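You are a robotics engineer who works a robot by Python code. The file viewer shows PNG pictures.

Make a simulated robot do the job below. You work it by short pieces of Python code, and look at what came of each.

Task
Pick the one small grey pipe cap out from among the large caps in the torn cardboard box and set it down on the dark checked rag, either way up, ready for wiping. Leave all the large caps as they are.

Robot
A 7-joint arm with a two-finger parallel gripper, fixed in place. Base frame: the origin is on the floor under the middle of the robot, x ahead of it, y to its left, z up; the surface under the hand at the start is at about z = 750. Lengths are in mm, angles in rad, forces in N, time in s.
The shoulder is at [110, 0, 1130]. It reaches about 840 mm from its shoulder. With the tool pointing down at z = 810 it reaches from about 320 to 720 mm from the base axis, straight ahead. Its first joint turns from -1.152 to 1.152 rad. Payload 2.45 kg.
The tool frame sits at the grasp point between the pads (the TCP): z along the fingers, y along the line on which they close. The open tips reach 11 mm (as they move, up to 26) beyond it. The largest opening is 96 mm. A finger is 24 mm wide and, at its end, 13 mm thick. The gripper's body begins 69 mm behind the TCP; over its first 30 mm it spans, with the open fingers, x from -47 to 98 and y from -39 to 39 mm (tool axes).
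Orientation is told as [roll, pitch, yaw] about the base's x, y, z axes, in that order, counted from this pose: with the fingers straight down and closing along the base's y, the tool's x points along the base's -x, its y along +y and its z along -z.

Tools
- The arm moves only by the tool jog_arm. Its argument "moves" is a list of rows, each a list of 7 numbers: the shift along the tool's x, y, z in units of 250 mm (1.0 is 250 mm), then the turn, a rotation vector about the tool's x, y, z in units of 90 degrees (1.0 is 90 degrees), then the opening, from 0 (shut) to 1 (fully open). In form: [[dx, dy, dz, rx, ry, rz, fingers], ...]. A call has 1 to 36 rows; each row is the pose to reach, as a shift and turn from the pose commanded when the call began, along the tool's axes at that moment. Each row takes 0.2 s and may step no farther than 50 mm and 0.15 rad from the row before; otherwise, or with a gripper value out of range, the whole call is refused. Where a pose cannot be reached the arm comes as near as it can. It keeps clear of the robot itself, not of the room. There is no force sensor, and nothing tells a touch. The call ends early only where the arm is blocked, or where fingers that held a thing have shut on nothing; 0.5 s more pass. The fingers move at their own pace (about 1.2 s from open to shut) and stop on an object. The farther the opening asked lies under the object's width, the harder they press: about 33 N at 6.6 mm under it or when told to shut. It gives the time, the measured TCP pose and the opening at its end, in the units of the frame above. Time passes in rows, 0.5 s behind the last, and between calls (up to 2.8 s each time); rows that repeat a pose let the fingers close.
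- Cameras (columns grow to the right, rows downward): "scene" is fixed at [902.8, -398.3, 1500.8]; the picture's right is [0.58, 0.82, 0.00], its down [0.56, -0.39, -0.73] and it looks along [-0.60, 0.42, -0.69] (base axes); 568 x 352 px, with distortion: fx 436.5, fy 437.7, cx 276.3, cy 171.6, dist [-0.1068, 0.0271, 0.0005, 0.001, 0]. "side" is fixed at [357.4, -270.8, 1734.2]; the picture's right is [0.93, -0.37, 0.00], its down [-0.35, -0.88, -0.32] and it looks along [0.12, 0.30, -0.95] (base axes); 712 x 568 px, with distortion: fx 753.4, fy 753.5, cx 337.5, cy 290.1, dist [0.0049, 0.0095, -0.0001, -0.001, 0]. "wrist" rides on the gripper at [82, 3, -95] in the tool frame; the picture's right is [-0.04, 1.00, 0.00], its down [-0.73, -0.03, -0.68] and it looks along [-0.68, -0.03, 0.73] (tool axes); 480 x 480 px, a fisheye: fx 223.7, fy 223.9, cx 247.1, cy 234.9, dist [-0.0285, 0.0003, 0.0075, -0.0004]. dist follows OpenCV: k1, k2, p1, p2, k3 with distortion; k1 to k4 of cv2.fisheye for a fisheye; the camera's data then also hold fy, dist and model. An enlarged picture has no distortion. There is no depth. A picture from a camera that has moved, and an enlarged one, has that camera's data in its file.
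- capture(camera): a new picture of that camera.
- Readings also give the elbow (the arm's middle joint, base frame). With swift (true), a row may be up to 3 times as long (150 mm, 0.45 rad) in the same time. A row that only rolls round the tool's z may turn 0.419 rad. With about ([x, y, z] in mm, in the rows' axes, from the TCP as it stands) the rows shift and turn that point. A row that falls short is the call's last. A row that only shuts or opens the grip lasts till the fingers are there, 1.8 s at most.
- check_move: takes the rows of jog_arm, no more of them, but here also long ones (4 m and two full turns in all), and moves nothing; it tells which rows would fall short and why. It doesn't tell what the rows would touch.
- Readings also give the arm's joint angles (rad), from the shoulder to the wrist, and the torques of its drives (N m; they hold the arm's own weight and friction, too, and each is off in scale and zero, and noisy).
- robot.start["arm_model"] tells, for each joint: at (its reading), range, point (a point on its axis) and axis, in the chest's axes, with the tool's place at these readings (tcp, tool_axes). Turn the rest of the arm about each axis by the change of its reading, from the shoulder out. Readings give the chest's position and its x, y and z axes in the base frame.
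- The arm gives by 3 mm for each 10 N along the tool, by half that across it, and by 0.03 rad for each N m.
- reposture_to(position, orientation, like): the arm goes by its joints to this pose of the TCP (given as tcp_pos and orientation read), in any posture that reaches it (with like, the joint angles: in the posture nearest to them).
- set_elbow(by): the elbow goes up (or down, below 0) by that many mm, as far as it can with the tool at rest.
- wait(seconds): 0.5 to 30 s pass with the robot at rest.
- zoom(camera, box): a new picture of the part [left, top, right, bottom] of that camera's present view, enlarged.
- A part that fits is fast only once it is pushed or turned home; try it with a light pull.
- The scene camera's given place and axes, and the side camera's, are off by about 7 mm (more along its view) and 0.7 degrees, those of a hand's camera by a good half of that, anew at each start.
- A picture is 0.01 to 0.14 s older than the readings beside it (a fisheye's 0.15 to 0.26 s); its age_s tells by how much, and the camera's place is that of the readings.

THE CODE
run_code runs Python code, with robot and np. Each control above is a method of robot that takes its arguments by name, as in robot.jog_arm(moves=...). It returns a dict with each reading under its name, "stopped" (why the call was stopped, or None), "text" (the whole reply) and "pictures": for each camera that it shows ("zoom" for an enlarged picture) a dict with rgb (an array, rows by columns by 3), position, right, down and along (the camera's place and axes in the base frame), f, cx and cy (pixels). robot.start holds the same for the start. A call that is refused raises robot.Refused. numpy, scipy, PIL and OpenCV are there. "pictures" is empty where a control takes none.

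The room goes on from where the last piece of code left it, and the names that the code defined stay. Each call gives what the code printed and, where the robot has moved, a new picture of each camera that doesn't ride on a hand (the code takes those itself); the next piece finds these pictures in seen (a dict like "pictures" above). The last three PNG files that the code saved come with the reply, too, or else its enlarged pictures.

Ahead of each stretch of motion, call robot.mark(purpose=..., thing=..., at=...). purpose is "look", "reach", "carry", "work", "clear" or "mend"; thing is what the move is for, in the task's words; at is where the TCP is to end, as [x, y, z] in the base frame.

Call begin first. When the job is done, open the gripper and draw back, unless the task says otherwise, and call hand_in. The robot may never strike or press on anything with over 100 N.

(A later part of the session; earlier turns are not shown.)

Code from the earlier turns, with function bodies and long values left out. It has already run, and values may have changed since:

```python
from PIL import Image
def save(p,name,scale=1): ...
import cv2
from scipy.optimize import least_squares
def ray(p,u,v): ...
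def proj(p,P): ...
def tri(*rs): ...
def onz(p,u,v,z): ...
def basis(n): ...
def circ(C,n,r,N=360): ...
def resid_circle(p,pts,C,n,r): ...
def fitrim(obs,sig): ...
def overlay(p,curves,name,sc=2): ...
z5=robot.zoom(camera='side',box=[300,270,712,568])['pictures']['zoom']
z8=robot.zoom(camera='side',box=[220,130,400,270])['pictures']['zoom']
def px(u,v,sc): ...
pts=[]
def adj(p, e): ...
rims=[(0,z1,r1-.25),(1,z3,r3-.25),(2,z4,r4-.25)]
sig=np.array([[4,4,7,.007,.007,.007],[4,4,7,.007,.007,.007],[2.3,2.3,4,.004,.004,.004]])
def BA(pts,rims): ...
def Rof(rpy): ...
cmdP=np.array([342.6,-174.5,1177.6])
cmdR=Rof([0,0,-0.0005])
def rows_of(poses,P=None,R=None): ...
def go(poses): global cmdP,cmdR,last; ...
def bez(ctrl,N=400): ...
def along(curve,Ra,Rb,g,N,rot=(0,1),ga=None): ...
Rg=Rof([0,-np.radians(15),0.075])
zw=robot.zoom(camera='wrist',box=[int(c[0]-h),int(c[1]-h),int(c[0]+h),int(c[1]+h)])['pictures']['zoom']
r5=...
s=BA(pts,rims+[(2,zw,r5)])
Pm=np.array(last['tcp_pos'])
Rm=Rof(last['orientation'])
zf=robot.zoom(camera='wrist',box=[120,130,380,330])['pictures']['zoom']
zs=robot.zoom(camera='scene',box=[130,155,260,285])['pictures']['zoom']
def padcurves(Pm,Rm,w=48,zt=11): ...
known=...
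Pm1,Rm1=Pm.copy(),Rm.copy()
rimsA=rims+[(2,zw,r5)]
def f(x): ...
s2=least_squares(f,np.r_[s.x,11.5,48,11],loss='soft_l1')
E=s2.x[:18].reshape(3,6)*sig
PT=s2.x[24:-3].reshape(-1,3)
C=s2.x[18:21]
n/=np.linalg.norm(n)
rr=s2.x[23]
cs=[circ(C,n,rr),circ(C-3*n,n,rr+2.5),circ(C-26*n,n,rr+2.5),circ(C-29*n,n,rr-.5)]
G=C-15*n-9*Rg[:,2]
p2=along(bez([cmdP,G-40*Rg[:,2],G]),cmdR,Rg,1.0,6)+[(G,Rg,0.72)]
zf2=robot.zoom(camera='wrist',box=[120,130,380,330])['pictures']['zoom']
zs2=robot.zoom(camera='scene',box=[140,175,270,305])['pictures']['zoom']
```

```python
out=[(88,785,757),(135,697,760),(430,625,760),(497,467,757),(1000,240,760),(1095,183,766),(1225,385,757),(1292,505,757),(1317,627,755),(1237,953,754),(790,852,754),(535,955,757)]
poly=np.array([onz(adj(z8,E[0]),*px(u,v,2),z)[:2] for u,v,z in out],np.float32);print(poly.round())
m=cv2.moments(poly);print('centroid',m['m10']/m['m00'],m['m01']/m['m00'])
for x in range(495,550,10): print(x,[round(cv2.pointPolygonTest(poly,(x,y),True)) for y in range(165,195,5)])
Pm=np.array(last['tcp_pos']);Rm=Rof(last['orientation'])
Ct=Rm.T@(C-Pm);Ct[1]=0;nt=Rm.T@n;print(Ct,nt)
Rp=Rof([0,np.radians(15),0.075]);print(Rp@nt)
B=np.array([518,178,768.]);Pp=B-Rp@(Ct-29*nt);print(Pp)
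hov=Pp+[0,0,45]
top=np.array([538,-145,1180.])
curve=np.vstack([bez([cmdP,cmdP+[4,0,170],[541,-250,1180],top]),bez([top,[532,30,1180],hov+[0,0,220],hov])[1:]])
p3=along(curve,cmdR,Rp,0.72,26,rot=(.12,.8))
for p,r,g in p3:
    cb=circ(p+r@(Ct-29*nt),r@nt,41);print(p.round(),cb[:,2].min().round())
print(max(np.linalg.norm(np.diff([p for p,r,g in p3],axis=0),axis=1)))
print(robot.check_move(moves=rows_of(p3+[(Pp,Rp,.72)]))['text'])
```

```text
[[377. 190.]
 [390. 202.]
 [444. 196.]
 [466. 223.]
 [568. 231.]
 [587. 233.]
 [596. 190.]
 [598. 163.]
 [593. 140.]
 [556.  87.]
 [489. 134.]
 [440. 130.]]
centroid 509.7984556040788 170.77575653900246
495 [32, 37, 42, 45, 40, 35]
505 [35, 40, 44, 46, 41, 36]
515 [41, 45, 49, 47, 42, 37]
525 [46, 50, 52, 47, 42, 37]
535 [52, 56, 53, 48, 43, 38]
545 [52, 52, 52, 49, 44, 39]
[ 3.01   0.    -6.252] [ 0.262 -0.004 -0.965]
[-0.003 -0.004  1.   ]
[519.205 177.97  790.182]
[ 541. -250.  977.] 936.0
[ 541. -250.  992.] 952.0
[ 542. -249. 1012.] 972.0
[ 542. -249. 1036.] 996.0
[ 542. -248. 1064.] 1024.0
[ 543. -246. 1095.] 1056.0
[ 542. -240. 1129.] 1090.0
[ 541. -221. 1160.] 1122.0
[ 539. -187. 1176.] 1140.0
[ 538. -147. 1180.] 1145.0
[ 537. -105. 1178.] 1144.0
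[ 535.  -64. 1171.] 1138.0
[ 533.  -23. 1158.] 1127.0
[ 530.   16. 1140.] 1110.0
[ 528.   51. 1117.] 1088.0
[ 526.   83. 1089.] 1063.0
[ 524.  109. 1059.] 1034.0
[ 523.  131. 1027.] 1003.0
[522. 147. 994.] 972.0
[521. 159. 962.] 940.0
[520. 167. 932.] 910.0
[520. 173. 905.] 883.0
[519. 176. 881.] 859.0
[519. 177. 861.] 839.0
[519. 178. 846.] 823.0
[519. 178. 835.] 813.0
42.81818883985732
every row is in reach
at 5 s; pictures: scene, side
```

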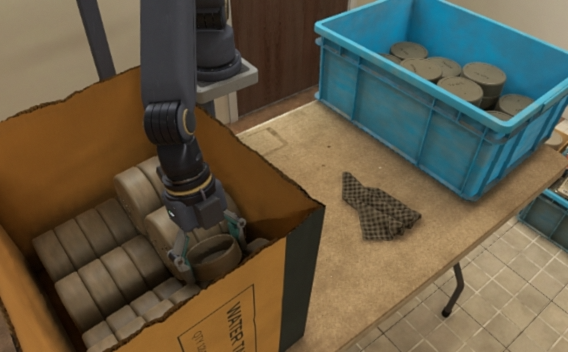

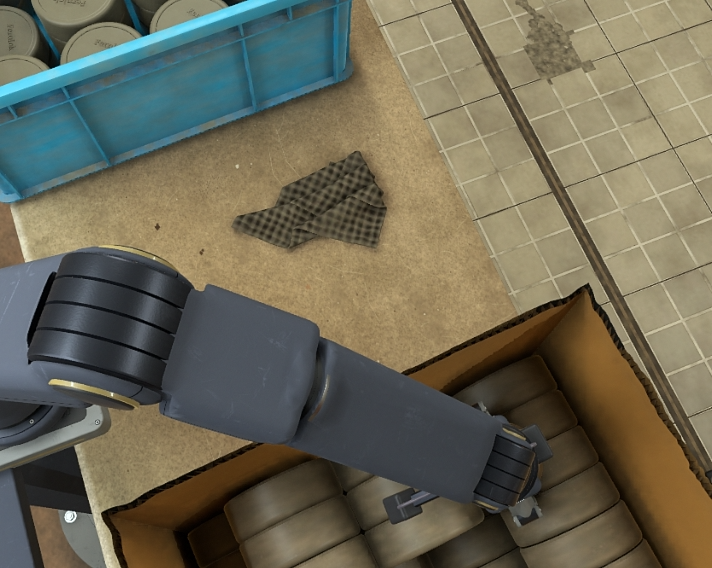

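```python
B=np.array([520,176,768.]);Pp=B-Rp@(Ct-29*nt);hov=Pp+[0,0,40]
curve=np.vstack([bez([cmdP,cmdP+[4,0,170],[541,-250,1180],top]),bez([top,[532,30,1180],hov+[0,0,220],hov])[1:]])
p3=along(curve,cmdR,Rp,0.72,26,rot=(.12,.8))
robot.mark(purpose='carry',thing='small grey pipe cap',at=[float(v) for v in Pp])
go(p3)
Pm=np.array(last['tcp_pos']);Rm=Rof(last['orientation'])
zf3=robot.zoom(camera='wrist',box=[110,70,390,330])['pictures']['zoom']
zs3=robot.zoom(camera='scene',box=[325,150,450,250])['pictures']['zoom']
def capc(Pm,Rm): return [circ(Pm+Rm@Ct,Rm@nt,rr),circ(Pm+Rm@(Ct-29*nt),Rm@nt,38)]
overlay(adj(zf3,E[2]),capc(Pm,Rm)[:1]+[circ(B,np.array([0,0,1.]),41)],'a.png',2);overlay(adj(zs3,E[1]),capc(Pm,Rm)+[circ(B,np.array([0,0,1.]),41)],'b.png',3)
```

```text
t: 10.9
tcp_pos: [519.5, 175.9, 830.1]
orientation: [-0.001, 0.256, 0.075]
gripper_width: 80.6
joint angles: [-0.3, 1.077, 0.11, 1.414, -0.033, 0.902, 0.314]
joint torques: [-0.06, -14.62, 0.75, -2.92, 0.12, 0.33, 0.01]
elbow: [393.7, 91.9, 1259.7]
joints allow a turn about the tool's z of: [3.316, -3.84]
chest position: [110.0, 0.2, 1130.5]
chest axes: [[1.0, 0.0, 0.0], [0.0, 1.0, 0.0], [0.0, 0.0, 1.0]]
at 11 s; pictures: scene, side, a.png, b.png
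```

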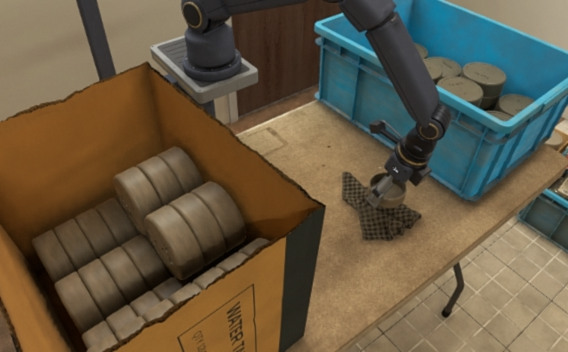

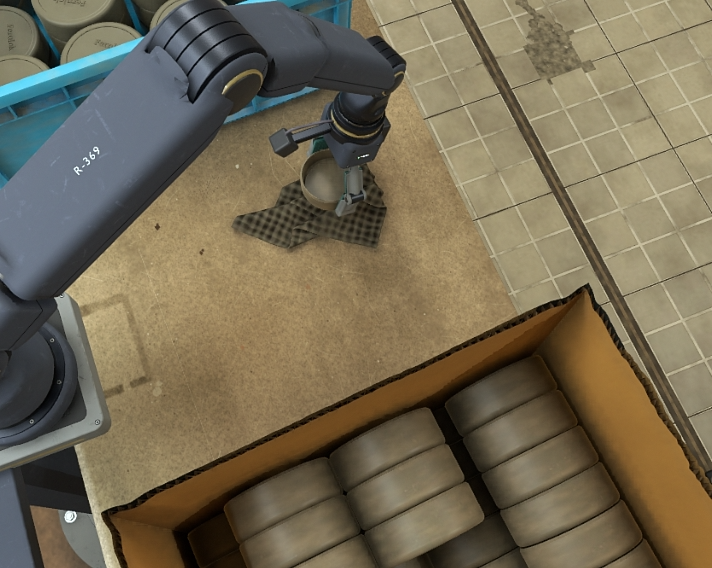

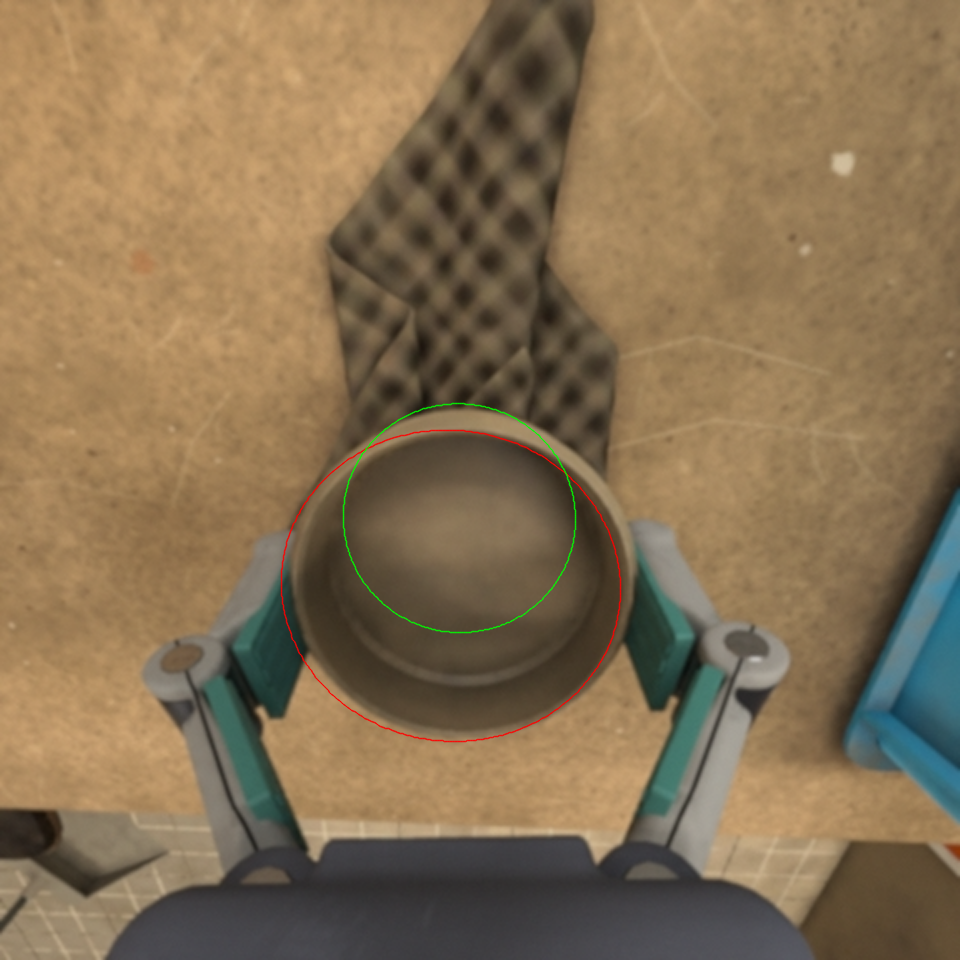

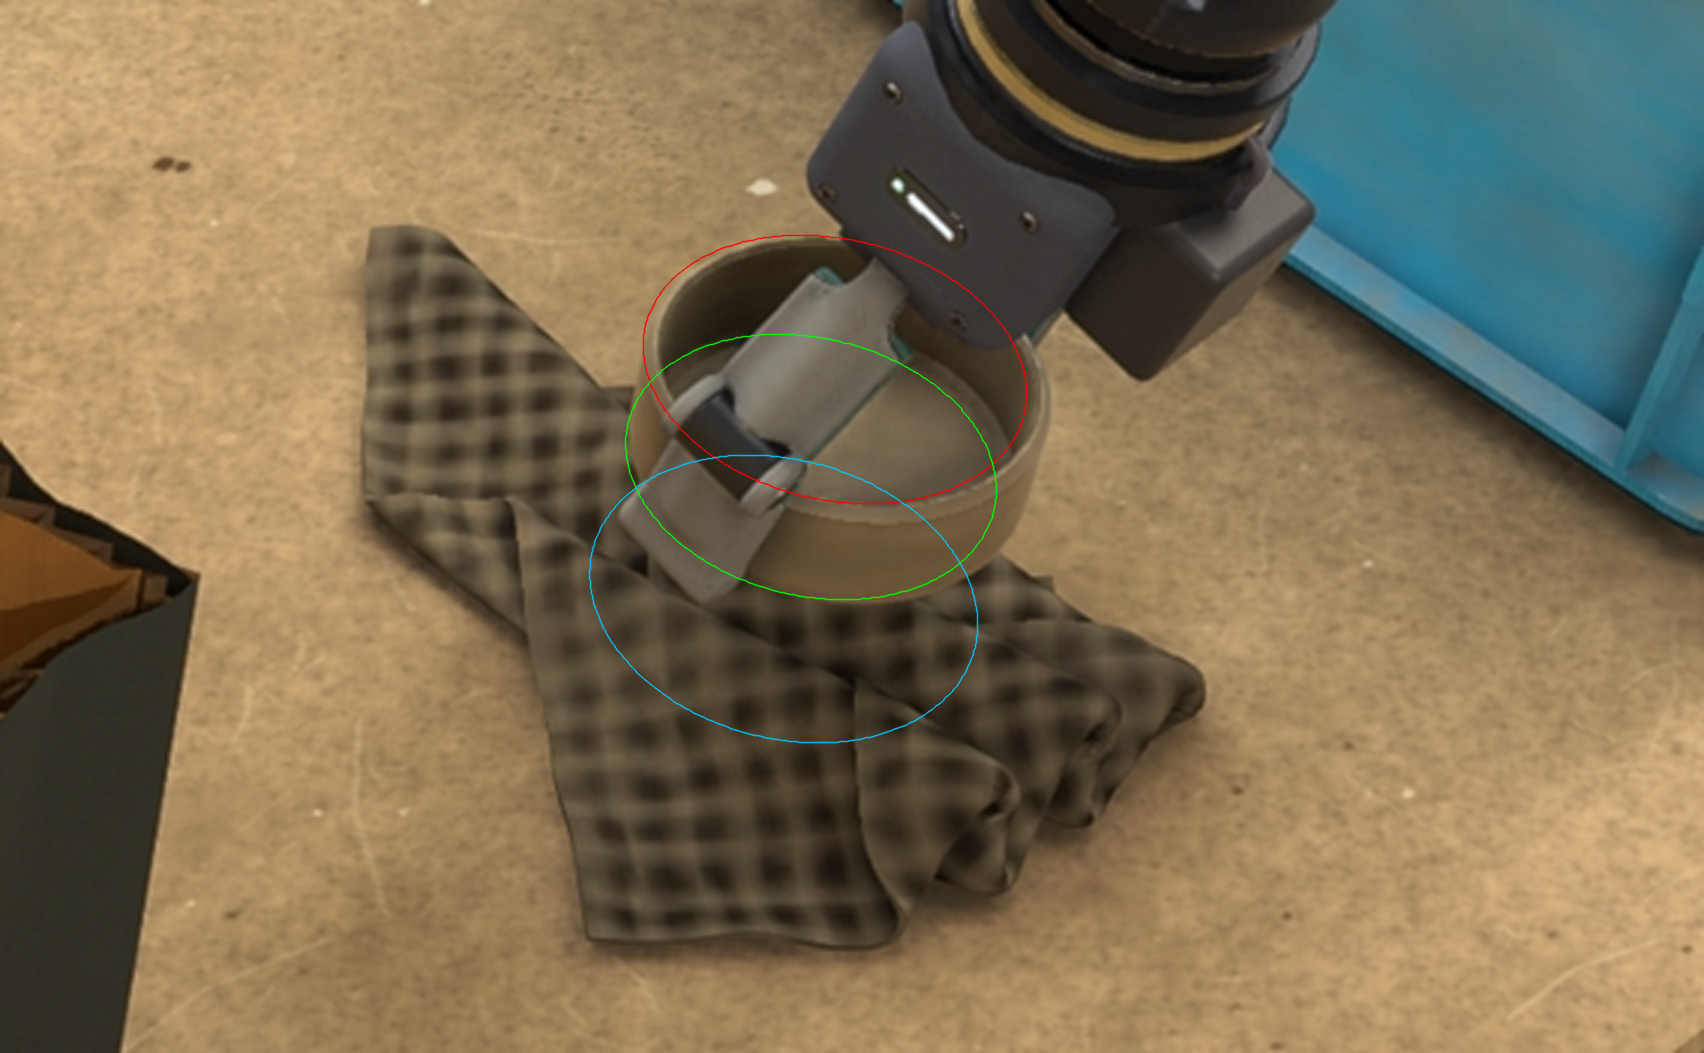

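```python
for i,u in [(0,(843,163)),(1,(805,249)),(2,(699,339)),(3,(717,421)),(6,(526,347)),(9,(413,310)),(14,(329,240))]:
    print(i,tri(*([ray(adj(p,E[k]),*v) for k,p,v in pts[i][0]]+[ray(adj(zf3,E[2]),*px(*u,2))])))
zd3=robot.zoom(camera='side',box=[270,120,400,250])['pictures']['zoom']
overlay(adj(zd3,E[0]),capc(Pm,Rm)+[circ(B,np.array([0,0,1.]),41)],'a.png',2)
ra=np.array([(297,580),(320,495),(380,438),(460,418),(540,436),(600,490),(630,570),(610,655),(550,714),(470,735),(390,719),(325,665)])/2-.25
rb=np.array([(655,345),(685,283),(750,245),(820,236),(1030,355),(1040,410),(1010,470),(950,503),(880,512),(820,506)])/3-.33
def f(x):
    nn=np.array([x[3],x[4],1])
    return np.r_[resid_circle(adj(zf3,E[2]),ra,x[:3],nn,rr),resid_circle(adj(zs3,E[1]),rb,x[:3]+x[5:8],nn,rr),x[5:8]/2]
s3=least_squares(f,np.r_[Pm+Rm@Ct,0,0,0,0,0]);print(s3.x,Pm+Rm@Ct,np.std(s3.fun))
```

```text
0 (array([415.53 , 280.938, 750.902]), [0.4, 0.7, 0.7, 1.5])
1 (array([435.699, 277.365, 750.911]), [0.6, 0.9, 0.7, 2.0])
2 (array([459.986, 251.256, 750.181]), [1.2, 1.1, 1.1, 2.3])
3 (array([484.989, 263.858, 749.875]), [1.1, 0.9, 1.5, 3.0])
6 (array([465.624, 192.957, 763.279]), [1.2, 0.6, 2.3, 3.5])
9 (array([456.991, 158.217, 753.314]), [2.1, 1.1, 1.3, 3.6])
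14 (array([439.105, 132.532, 754.397]), [1.5, 0.6, 2.0, 2.9])
[516.531 178.245 835.683  -0.007  -0.036   3.413  -0.033  -0.44 ] [518.174 175.807 836.91 ] 0.827954709506197
at 11 s; pictures: a.png
```

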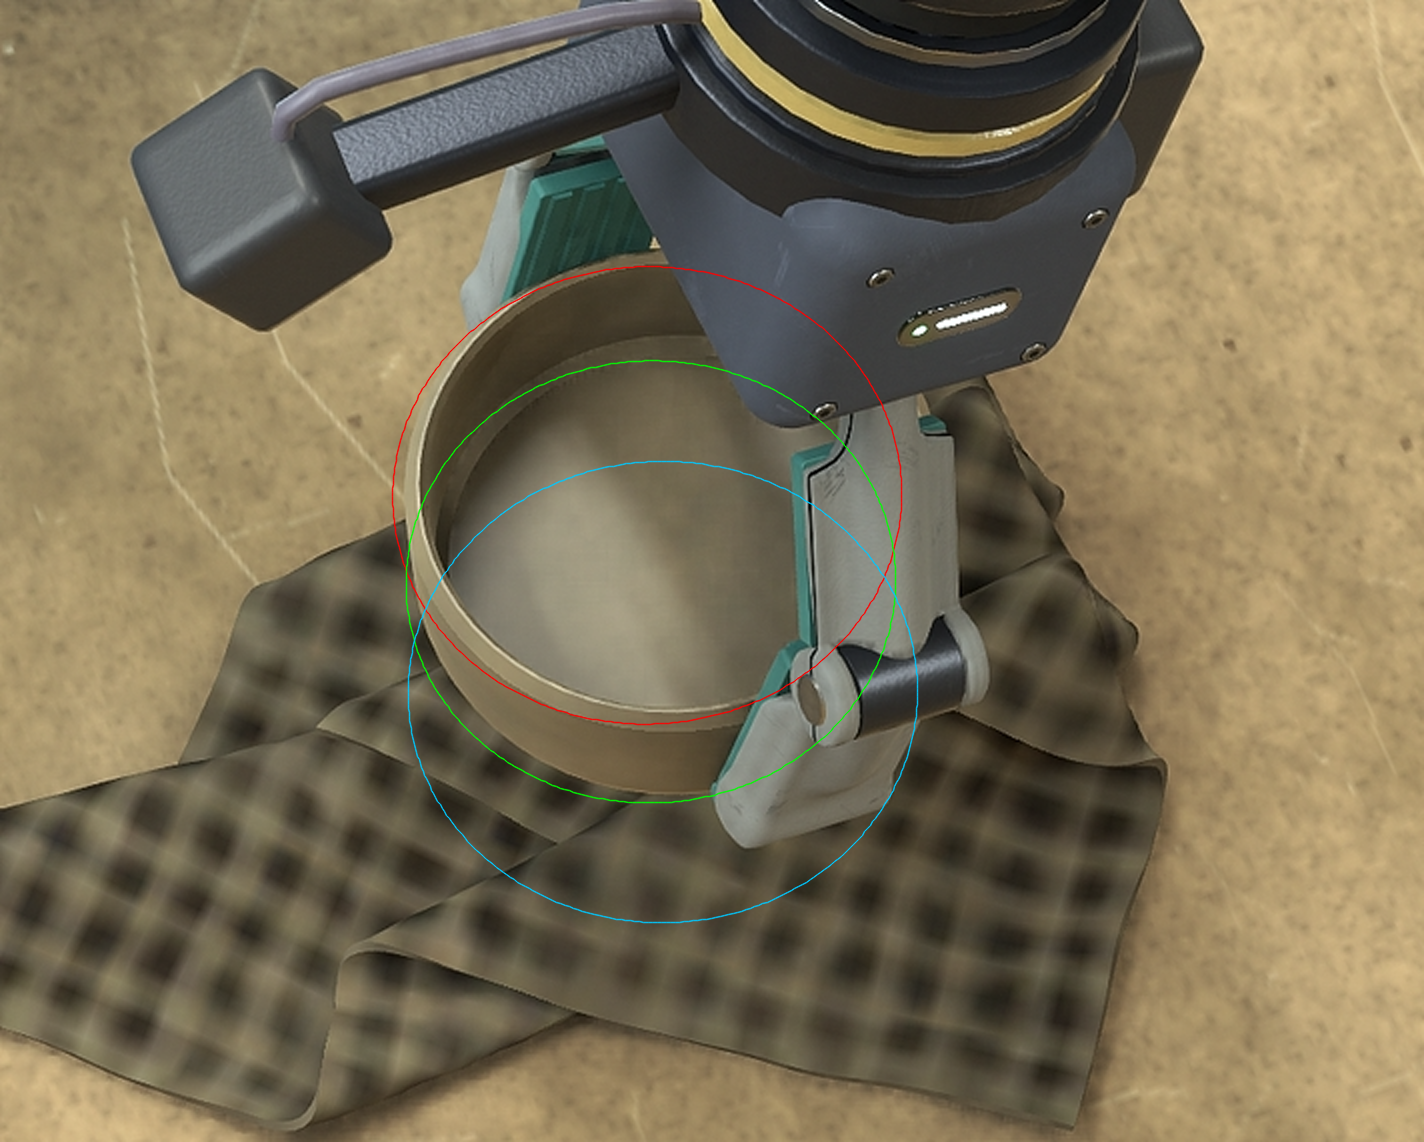

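```python
Pp2=Pp+[-1,-2,-4]
robot.mark(purpose='carry',thing='small grey pipe cap',at=[float(v) for v in Pp2])
a=cmdP.copy()
go([(a+(Pp2-a)*t,Rp,.72) for t in (.22,.5,.72,.86,.95,1)])
Pm=np.array(last['tcp_pos']);Rm=Rof(last['orientation']);print(Pp2)
zf4=robot.zoom(camera='wrist',box=[110,70,390,330])['pictures']['zoom']
zs4=robot.zoom(camera='scene',box=[325,150,450,250])['pictures']['zoom']
overlay(adj(zf4,E[2]),capc(Pm,Rm)[:1],'a.png',2);save(zs4,'b.png',3)
```

```text
t: 12.5
tcp_pos: [519.4, 173.9, 784.7]
orientation: [-0.001, 0.258, 0.076]
gripper_width: 80.6
joint angles: [-0.302, 1.185, 0.103, 1.37, -0.037, 0.838, 0.307]
joint torques: [-0.13, -14.26, 0.77, -2.98, 0.09, 0.34, 0.01]
elbow: [407.1, 94.0, 1226.3]
joints allow a turn about the tool's z of: [3.316, -3.84]
chest position: [110.0, 0.2, 1130.5]
chest axes: [[1.0, 0.0, 0.0], [0.0, 1.0, 0.0], [0.0, 0.0, 1.0]]
[520.205 173.97  786.182]
at 13 s; pictures: scene, side, a.png, b.png
```

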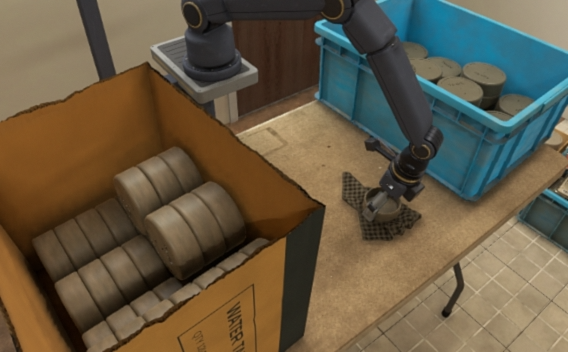

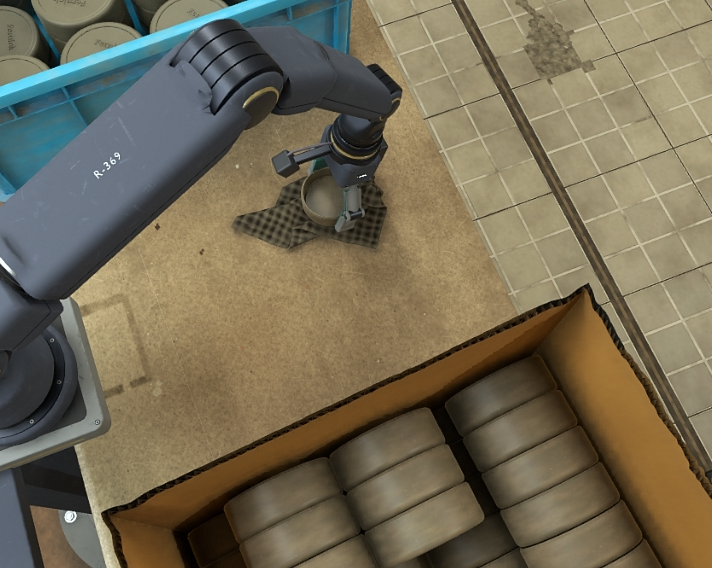

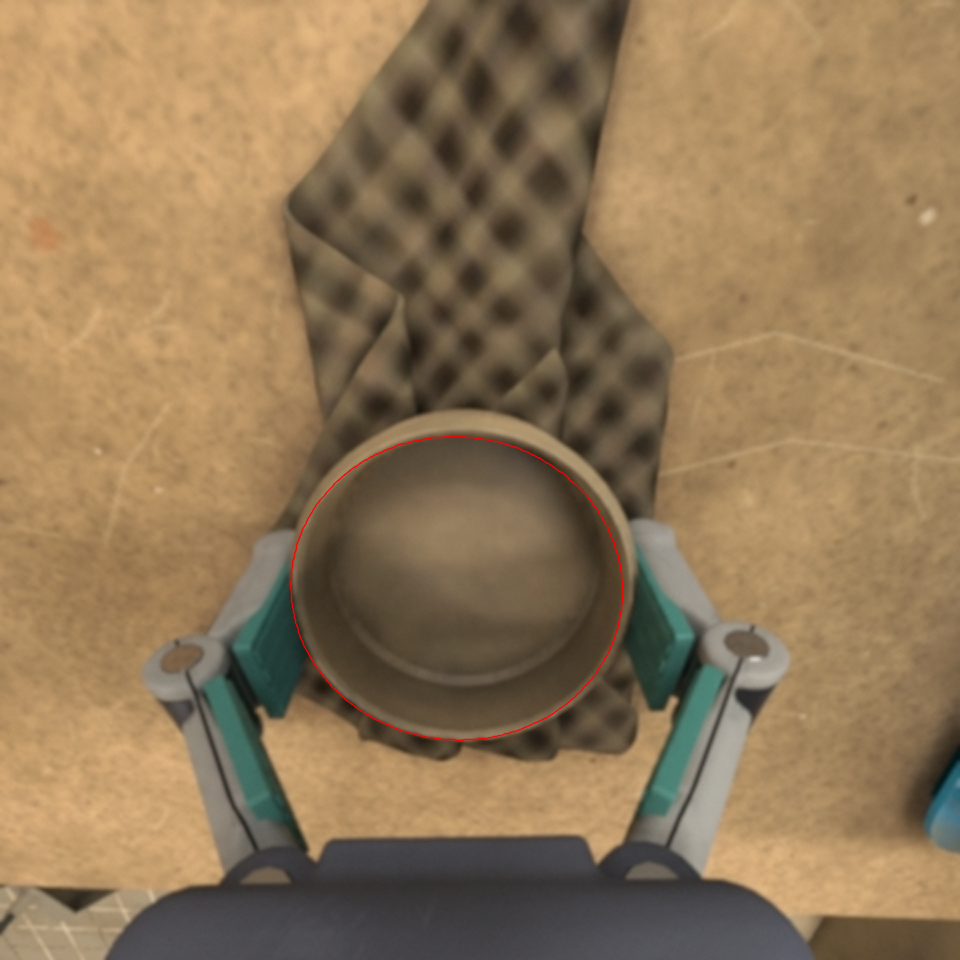

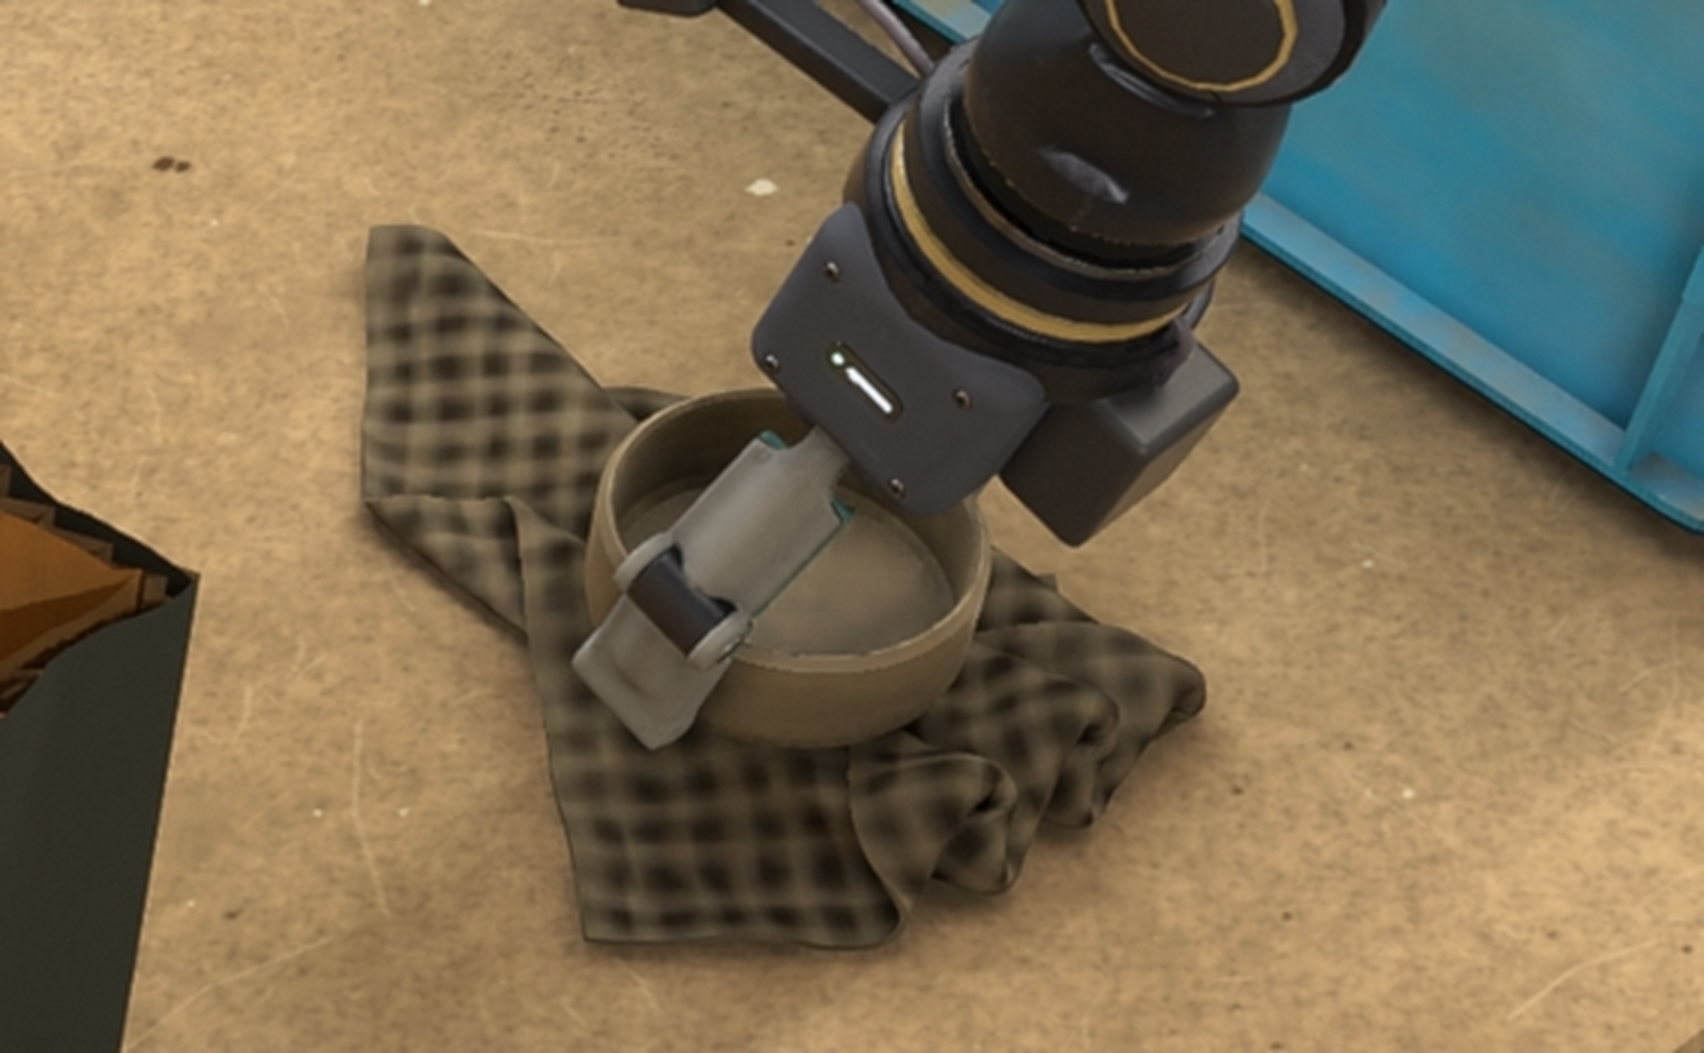

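```python
Pp3=Pp2+[0,0,-7]
robot.mark(purpose='carry',thing='small grey pipe cap',at=[float(v) for v in Pp3])
go([(Pp2+[0,0,-4],Rp,.72),(Pp3,Rp,.72)]);print(Pp3)
zf4=robot.zoom(camera='wrist',box=[110,70,390,330])['pictures']['zoom']
zs4=robot.zoom(camera='scene',box=[325,150,450,250])['pictures']['zoom']
save(zf4,'a.png',2);save(zs4,'b.png',3)
```

```text
t: 13.2
tcp_pos: [520.5, 172.6, 779.5]
orientation: [0.001, 0.255, 0.074]
gripper_width: 80.6
joint angles: [-0.302, 1.201, 0.103, 1.36, -0.037, 0.831, 0.305]
joint torques: [0.0, -13.79, 0.62, -2.53, 0.06, 0.19, -0.01]
elbow: [404.5, 96.0, 1221.8]
joints allow a turn about the tool's z of: [3.316, -3.84]
chest position: [110.0, 0.2, 1130.5]
chest axes: [[1.0, 0.0, 0.0], [0.0, 1.0, 0.0], [0.0, 0.0, 1.0]]
[520.205 173.97  779.182]
at 13 s; pictures: scene, side, a.png, b.png
```

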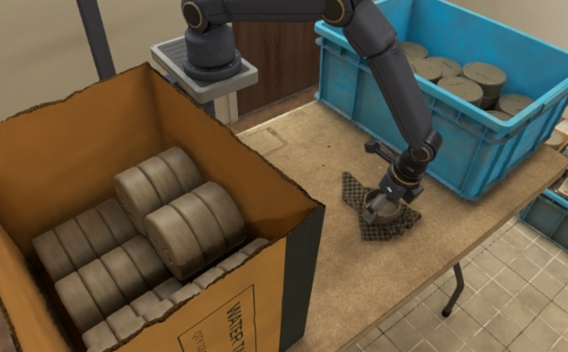

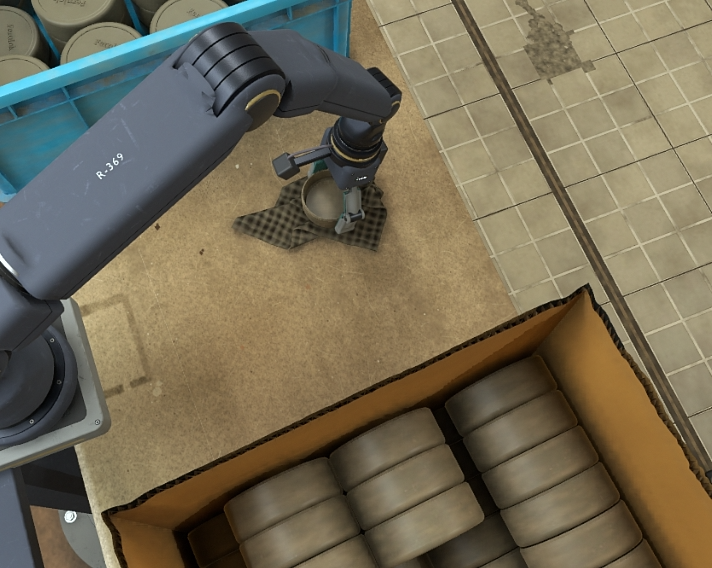

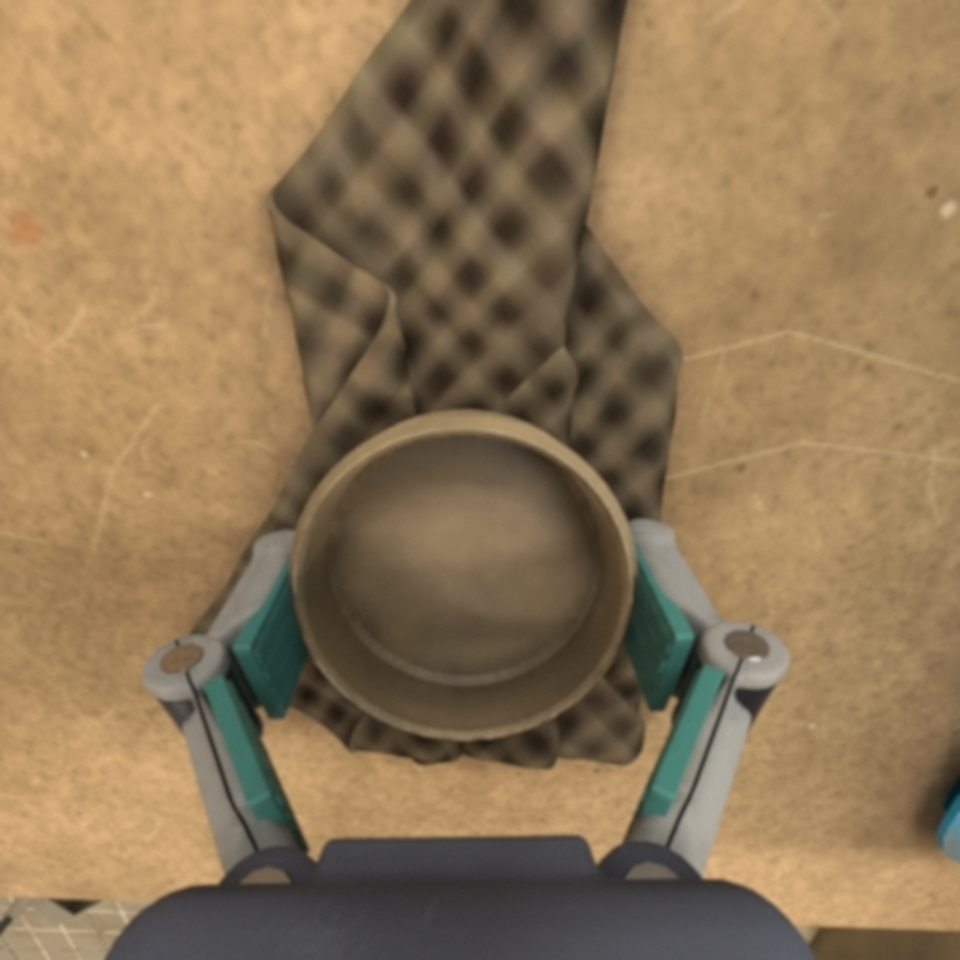

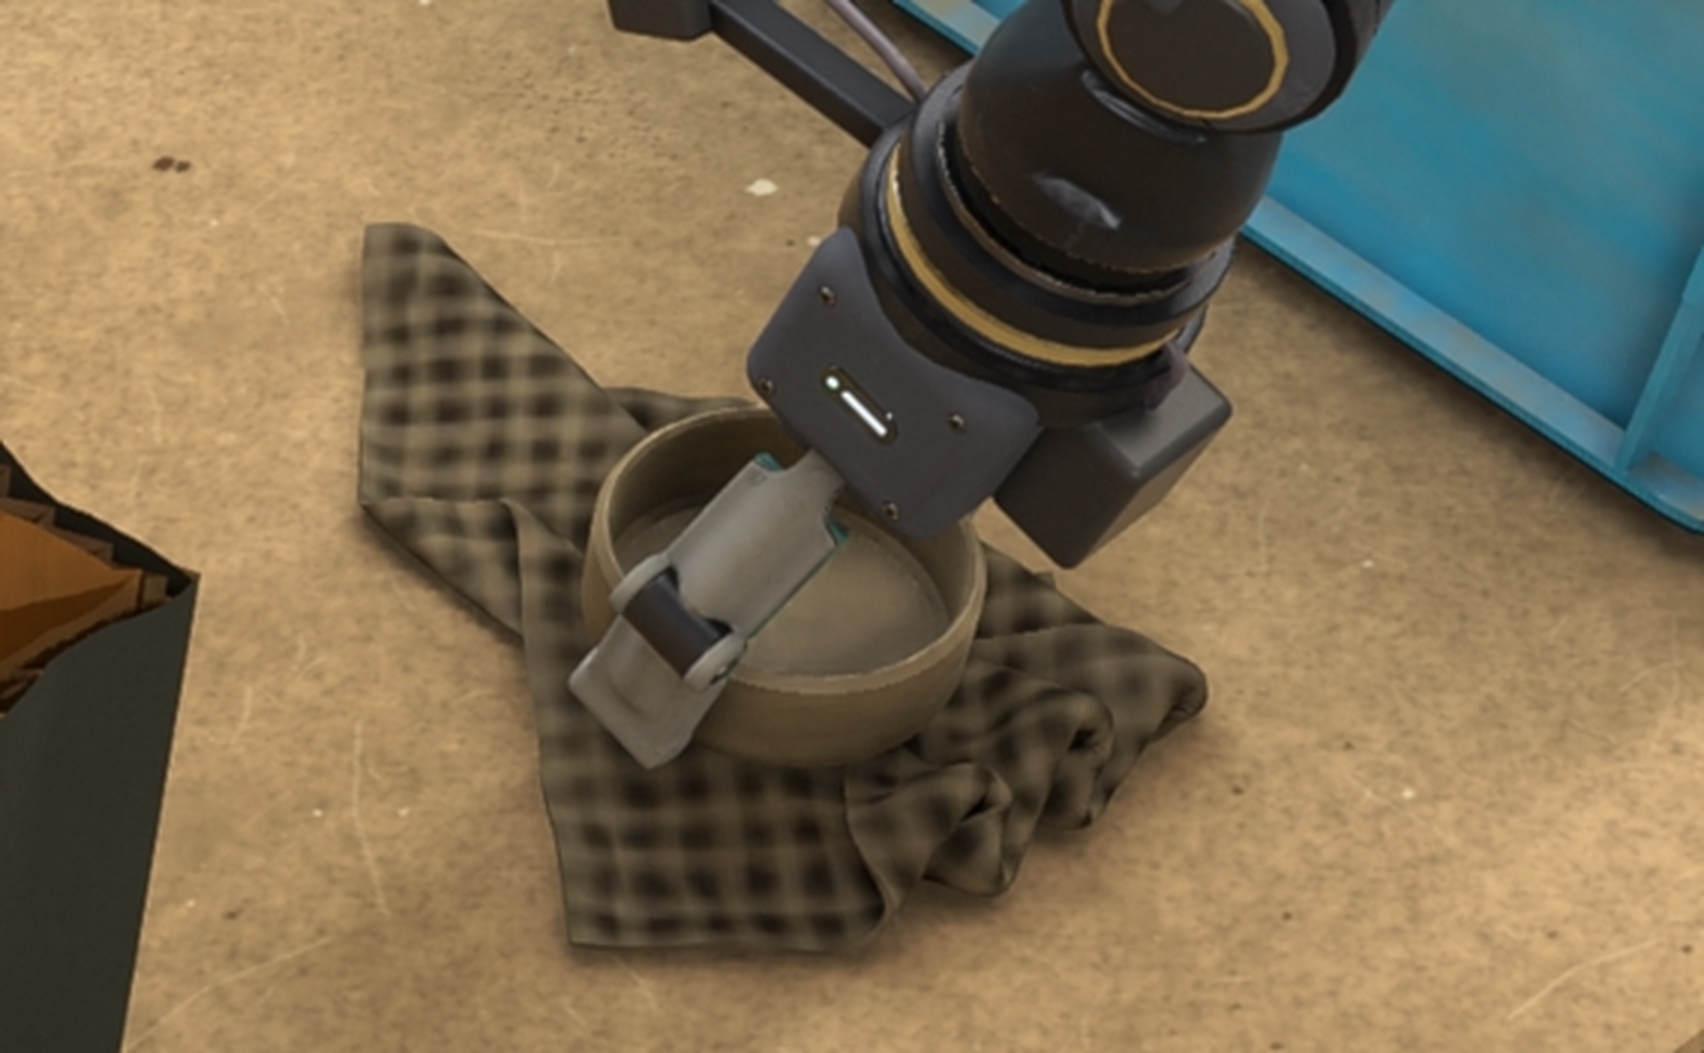

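```python
end=Pp3+[0,0,160]
robot.mark(purpose='clear',thing='small grey pipe cap',at=[float(v) for v in end])
go([(Pp3,Rp,1.0)]+along(bez([Pp3,end]),Rp,Rp,1.0,7))
zf5=robot.zoom(camera='wrist',box=[140,70,360,290])['pictures']['zoom']
zs5=robot.zoom(camera='scene',box=[325,150,450,250])['pictures']['zoom']
z5b=robot.zoom(camera='side',box=[300,270,712,568])['pictures']['zoom']
save(zf5,'a.png',2);save(zs5,'b.png',2)
Image.fromarray(np.hstack([z5['rgb'],z5b['rgb']]).astype('uint8')).save('c.png')
```

```text
t: 15.9
tcp_pos: [519.0, 175.1, 939.2]
orientation: [0.001, 0.255, 0.074]
gripper_width: 95.6
joint angles: [-0.29, 0.836, 0.12, 1.468, -0.014, 1.087, 0.314]
joint torques: [0.09, -12.72, 0.57, -4.07, 0.1, 0.46, -0.03]
elbow: [356.8, 73.9, 1324.7]
joints allow a turn about the tool's z of: [3.316, -4.014]
chest position: [110.0, 0.2, 1130.5]
chest axes: [[1.0, 0.0, 0.0], [0.0, 1.0, 0.0], [0.0, 0.0, 1.0]]
at 16 s; pictures: scene, side, a.png, b.png, c.png
```

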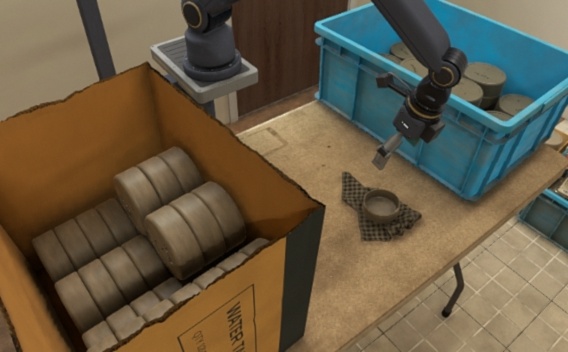

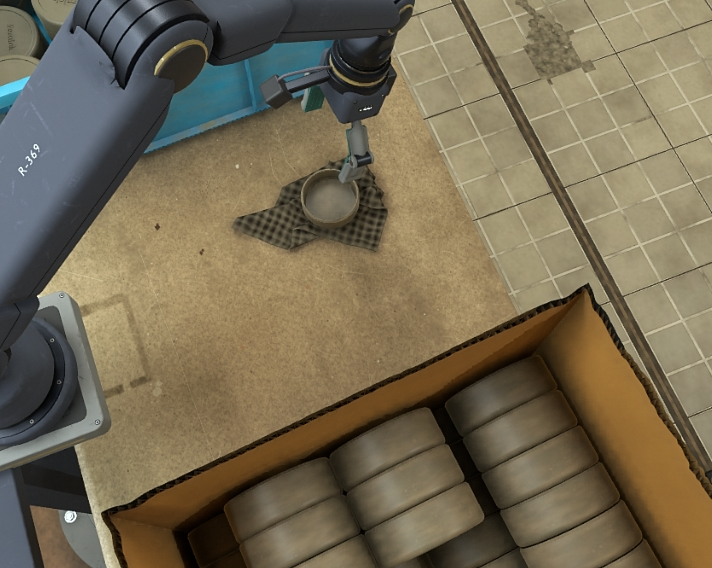

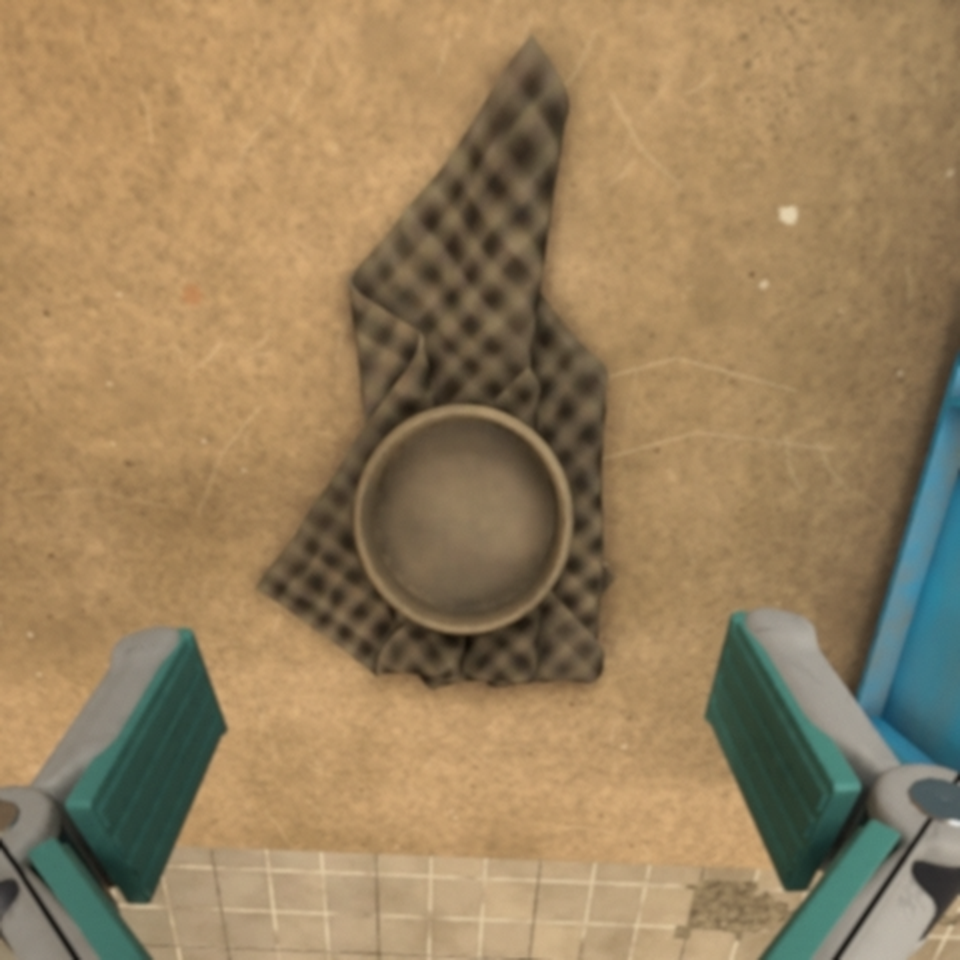

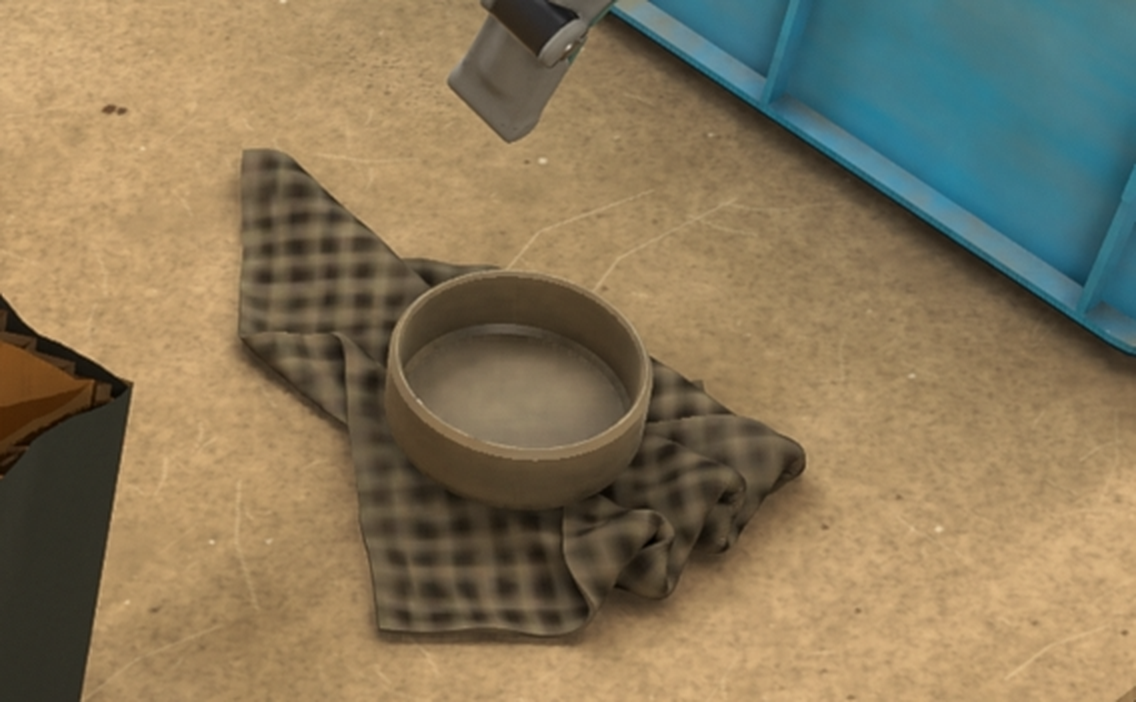

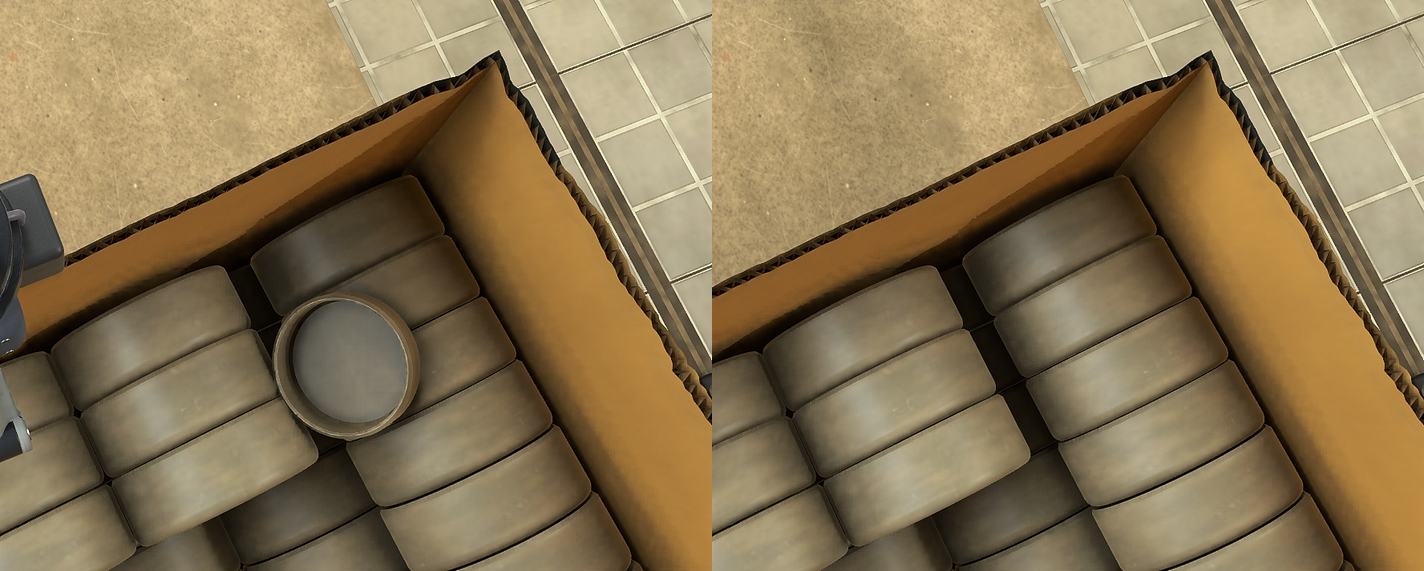

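Request:
hand_in()

```text
Handed in.
```

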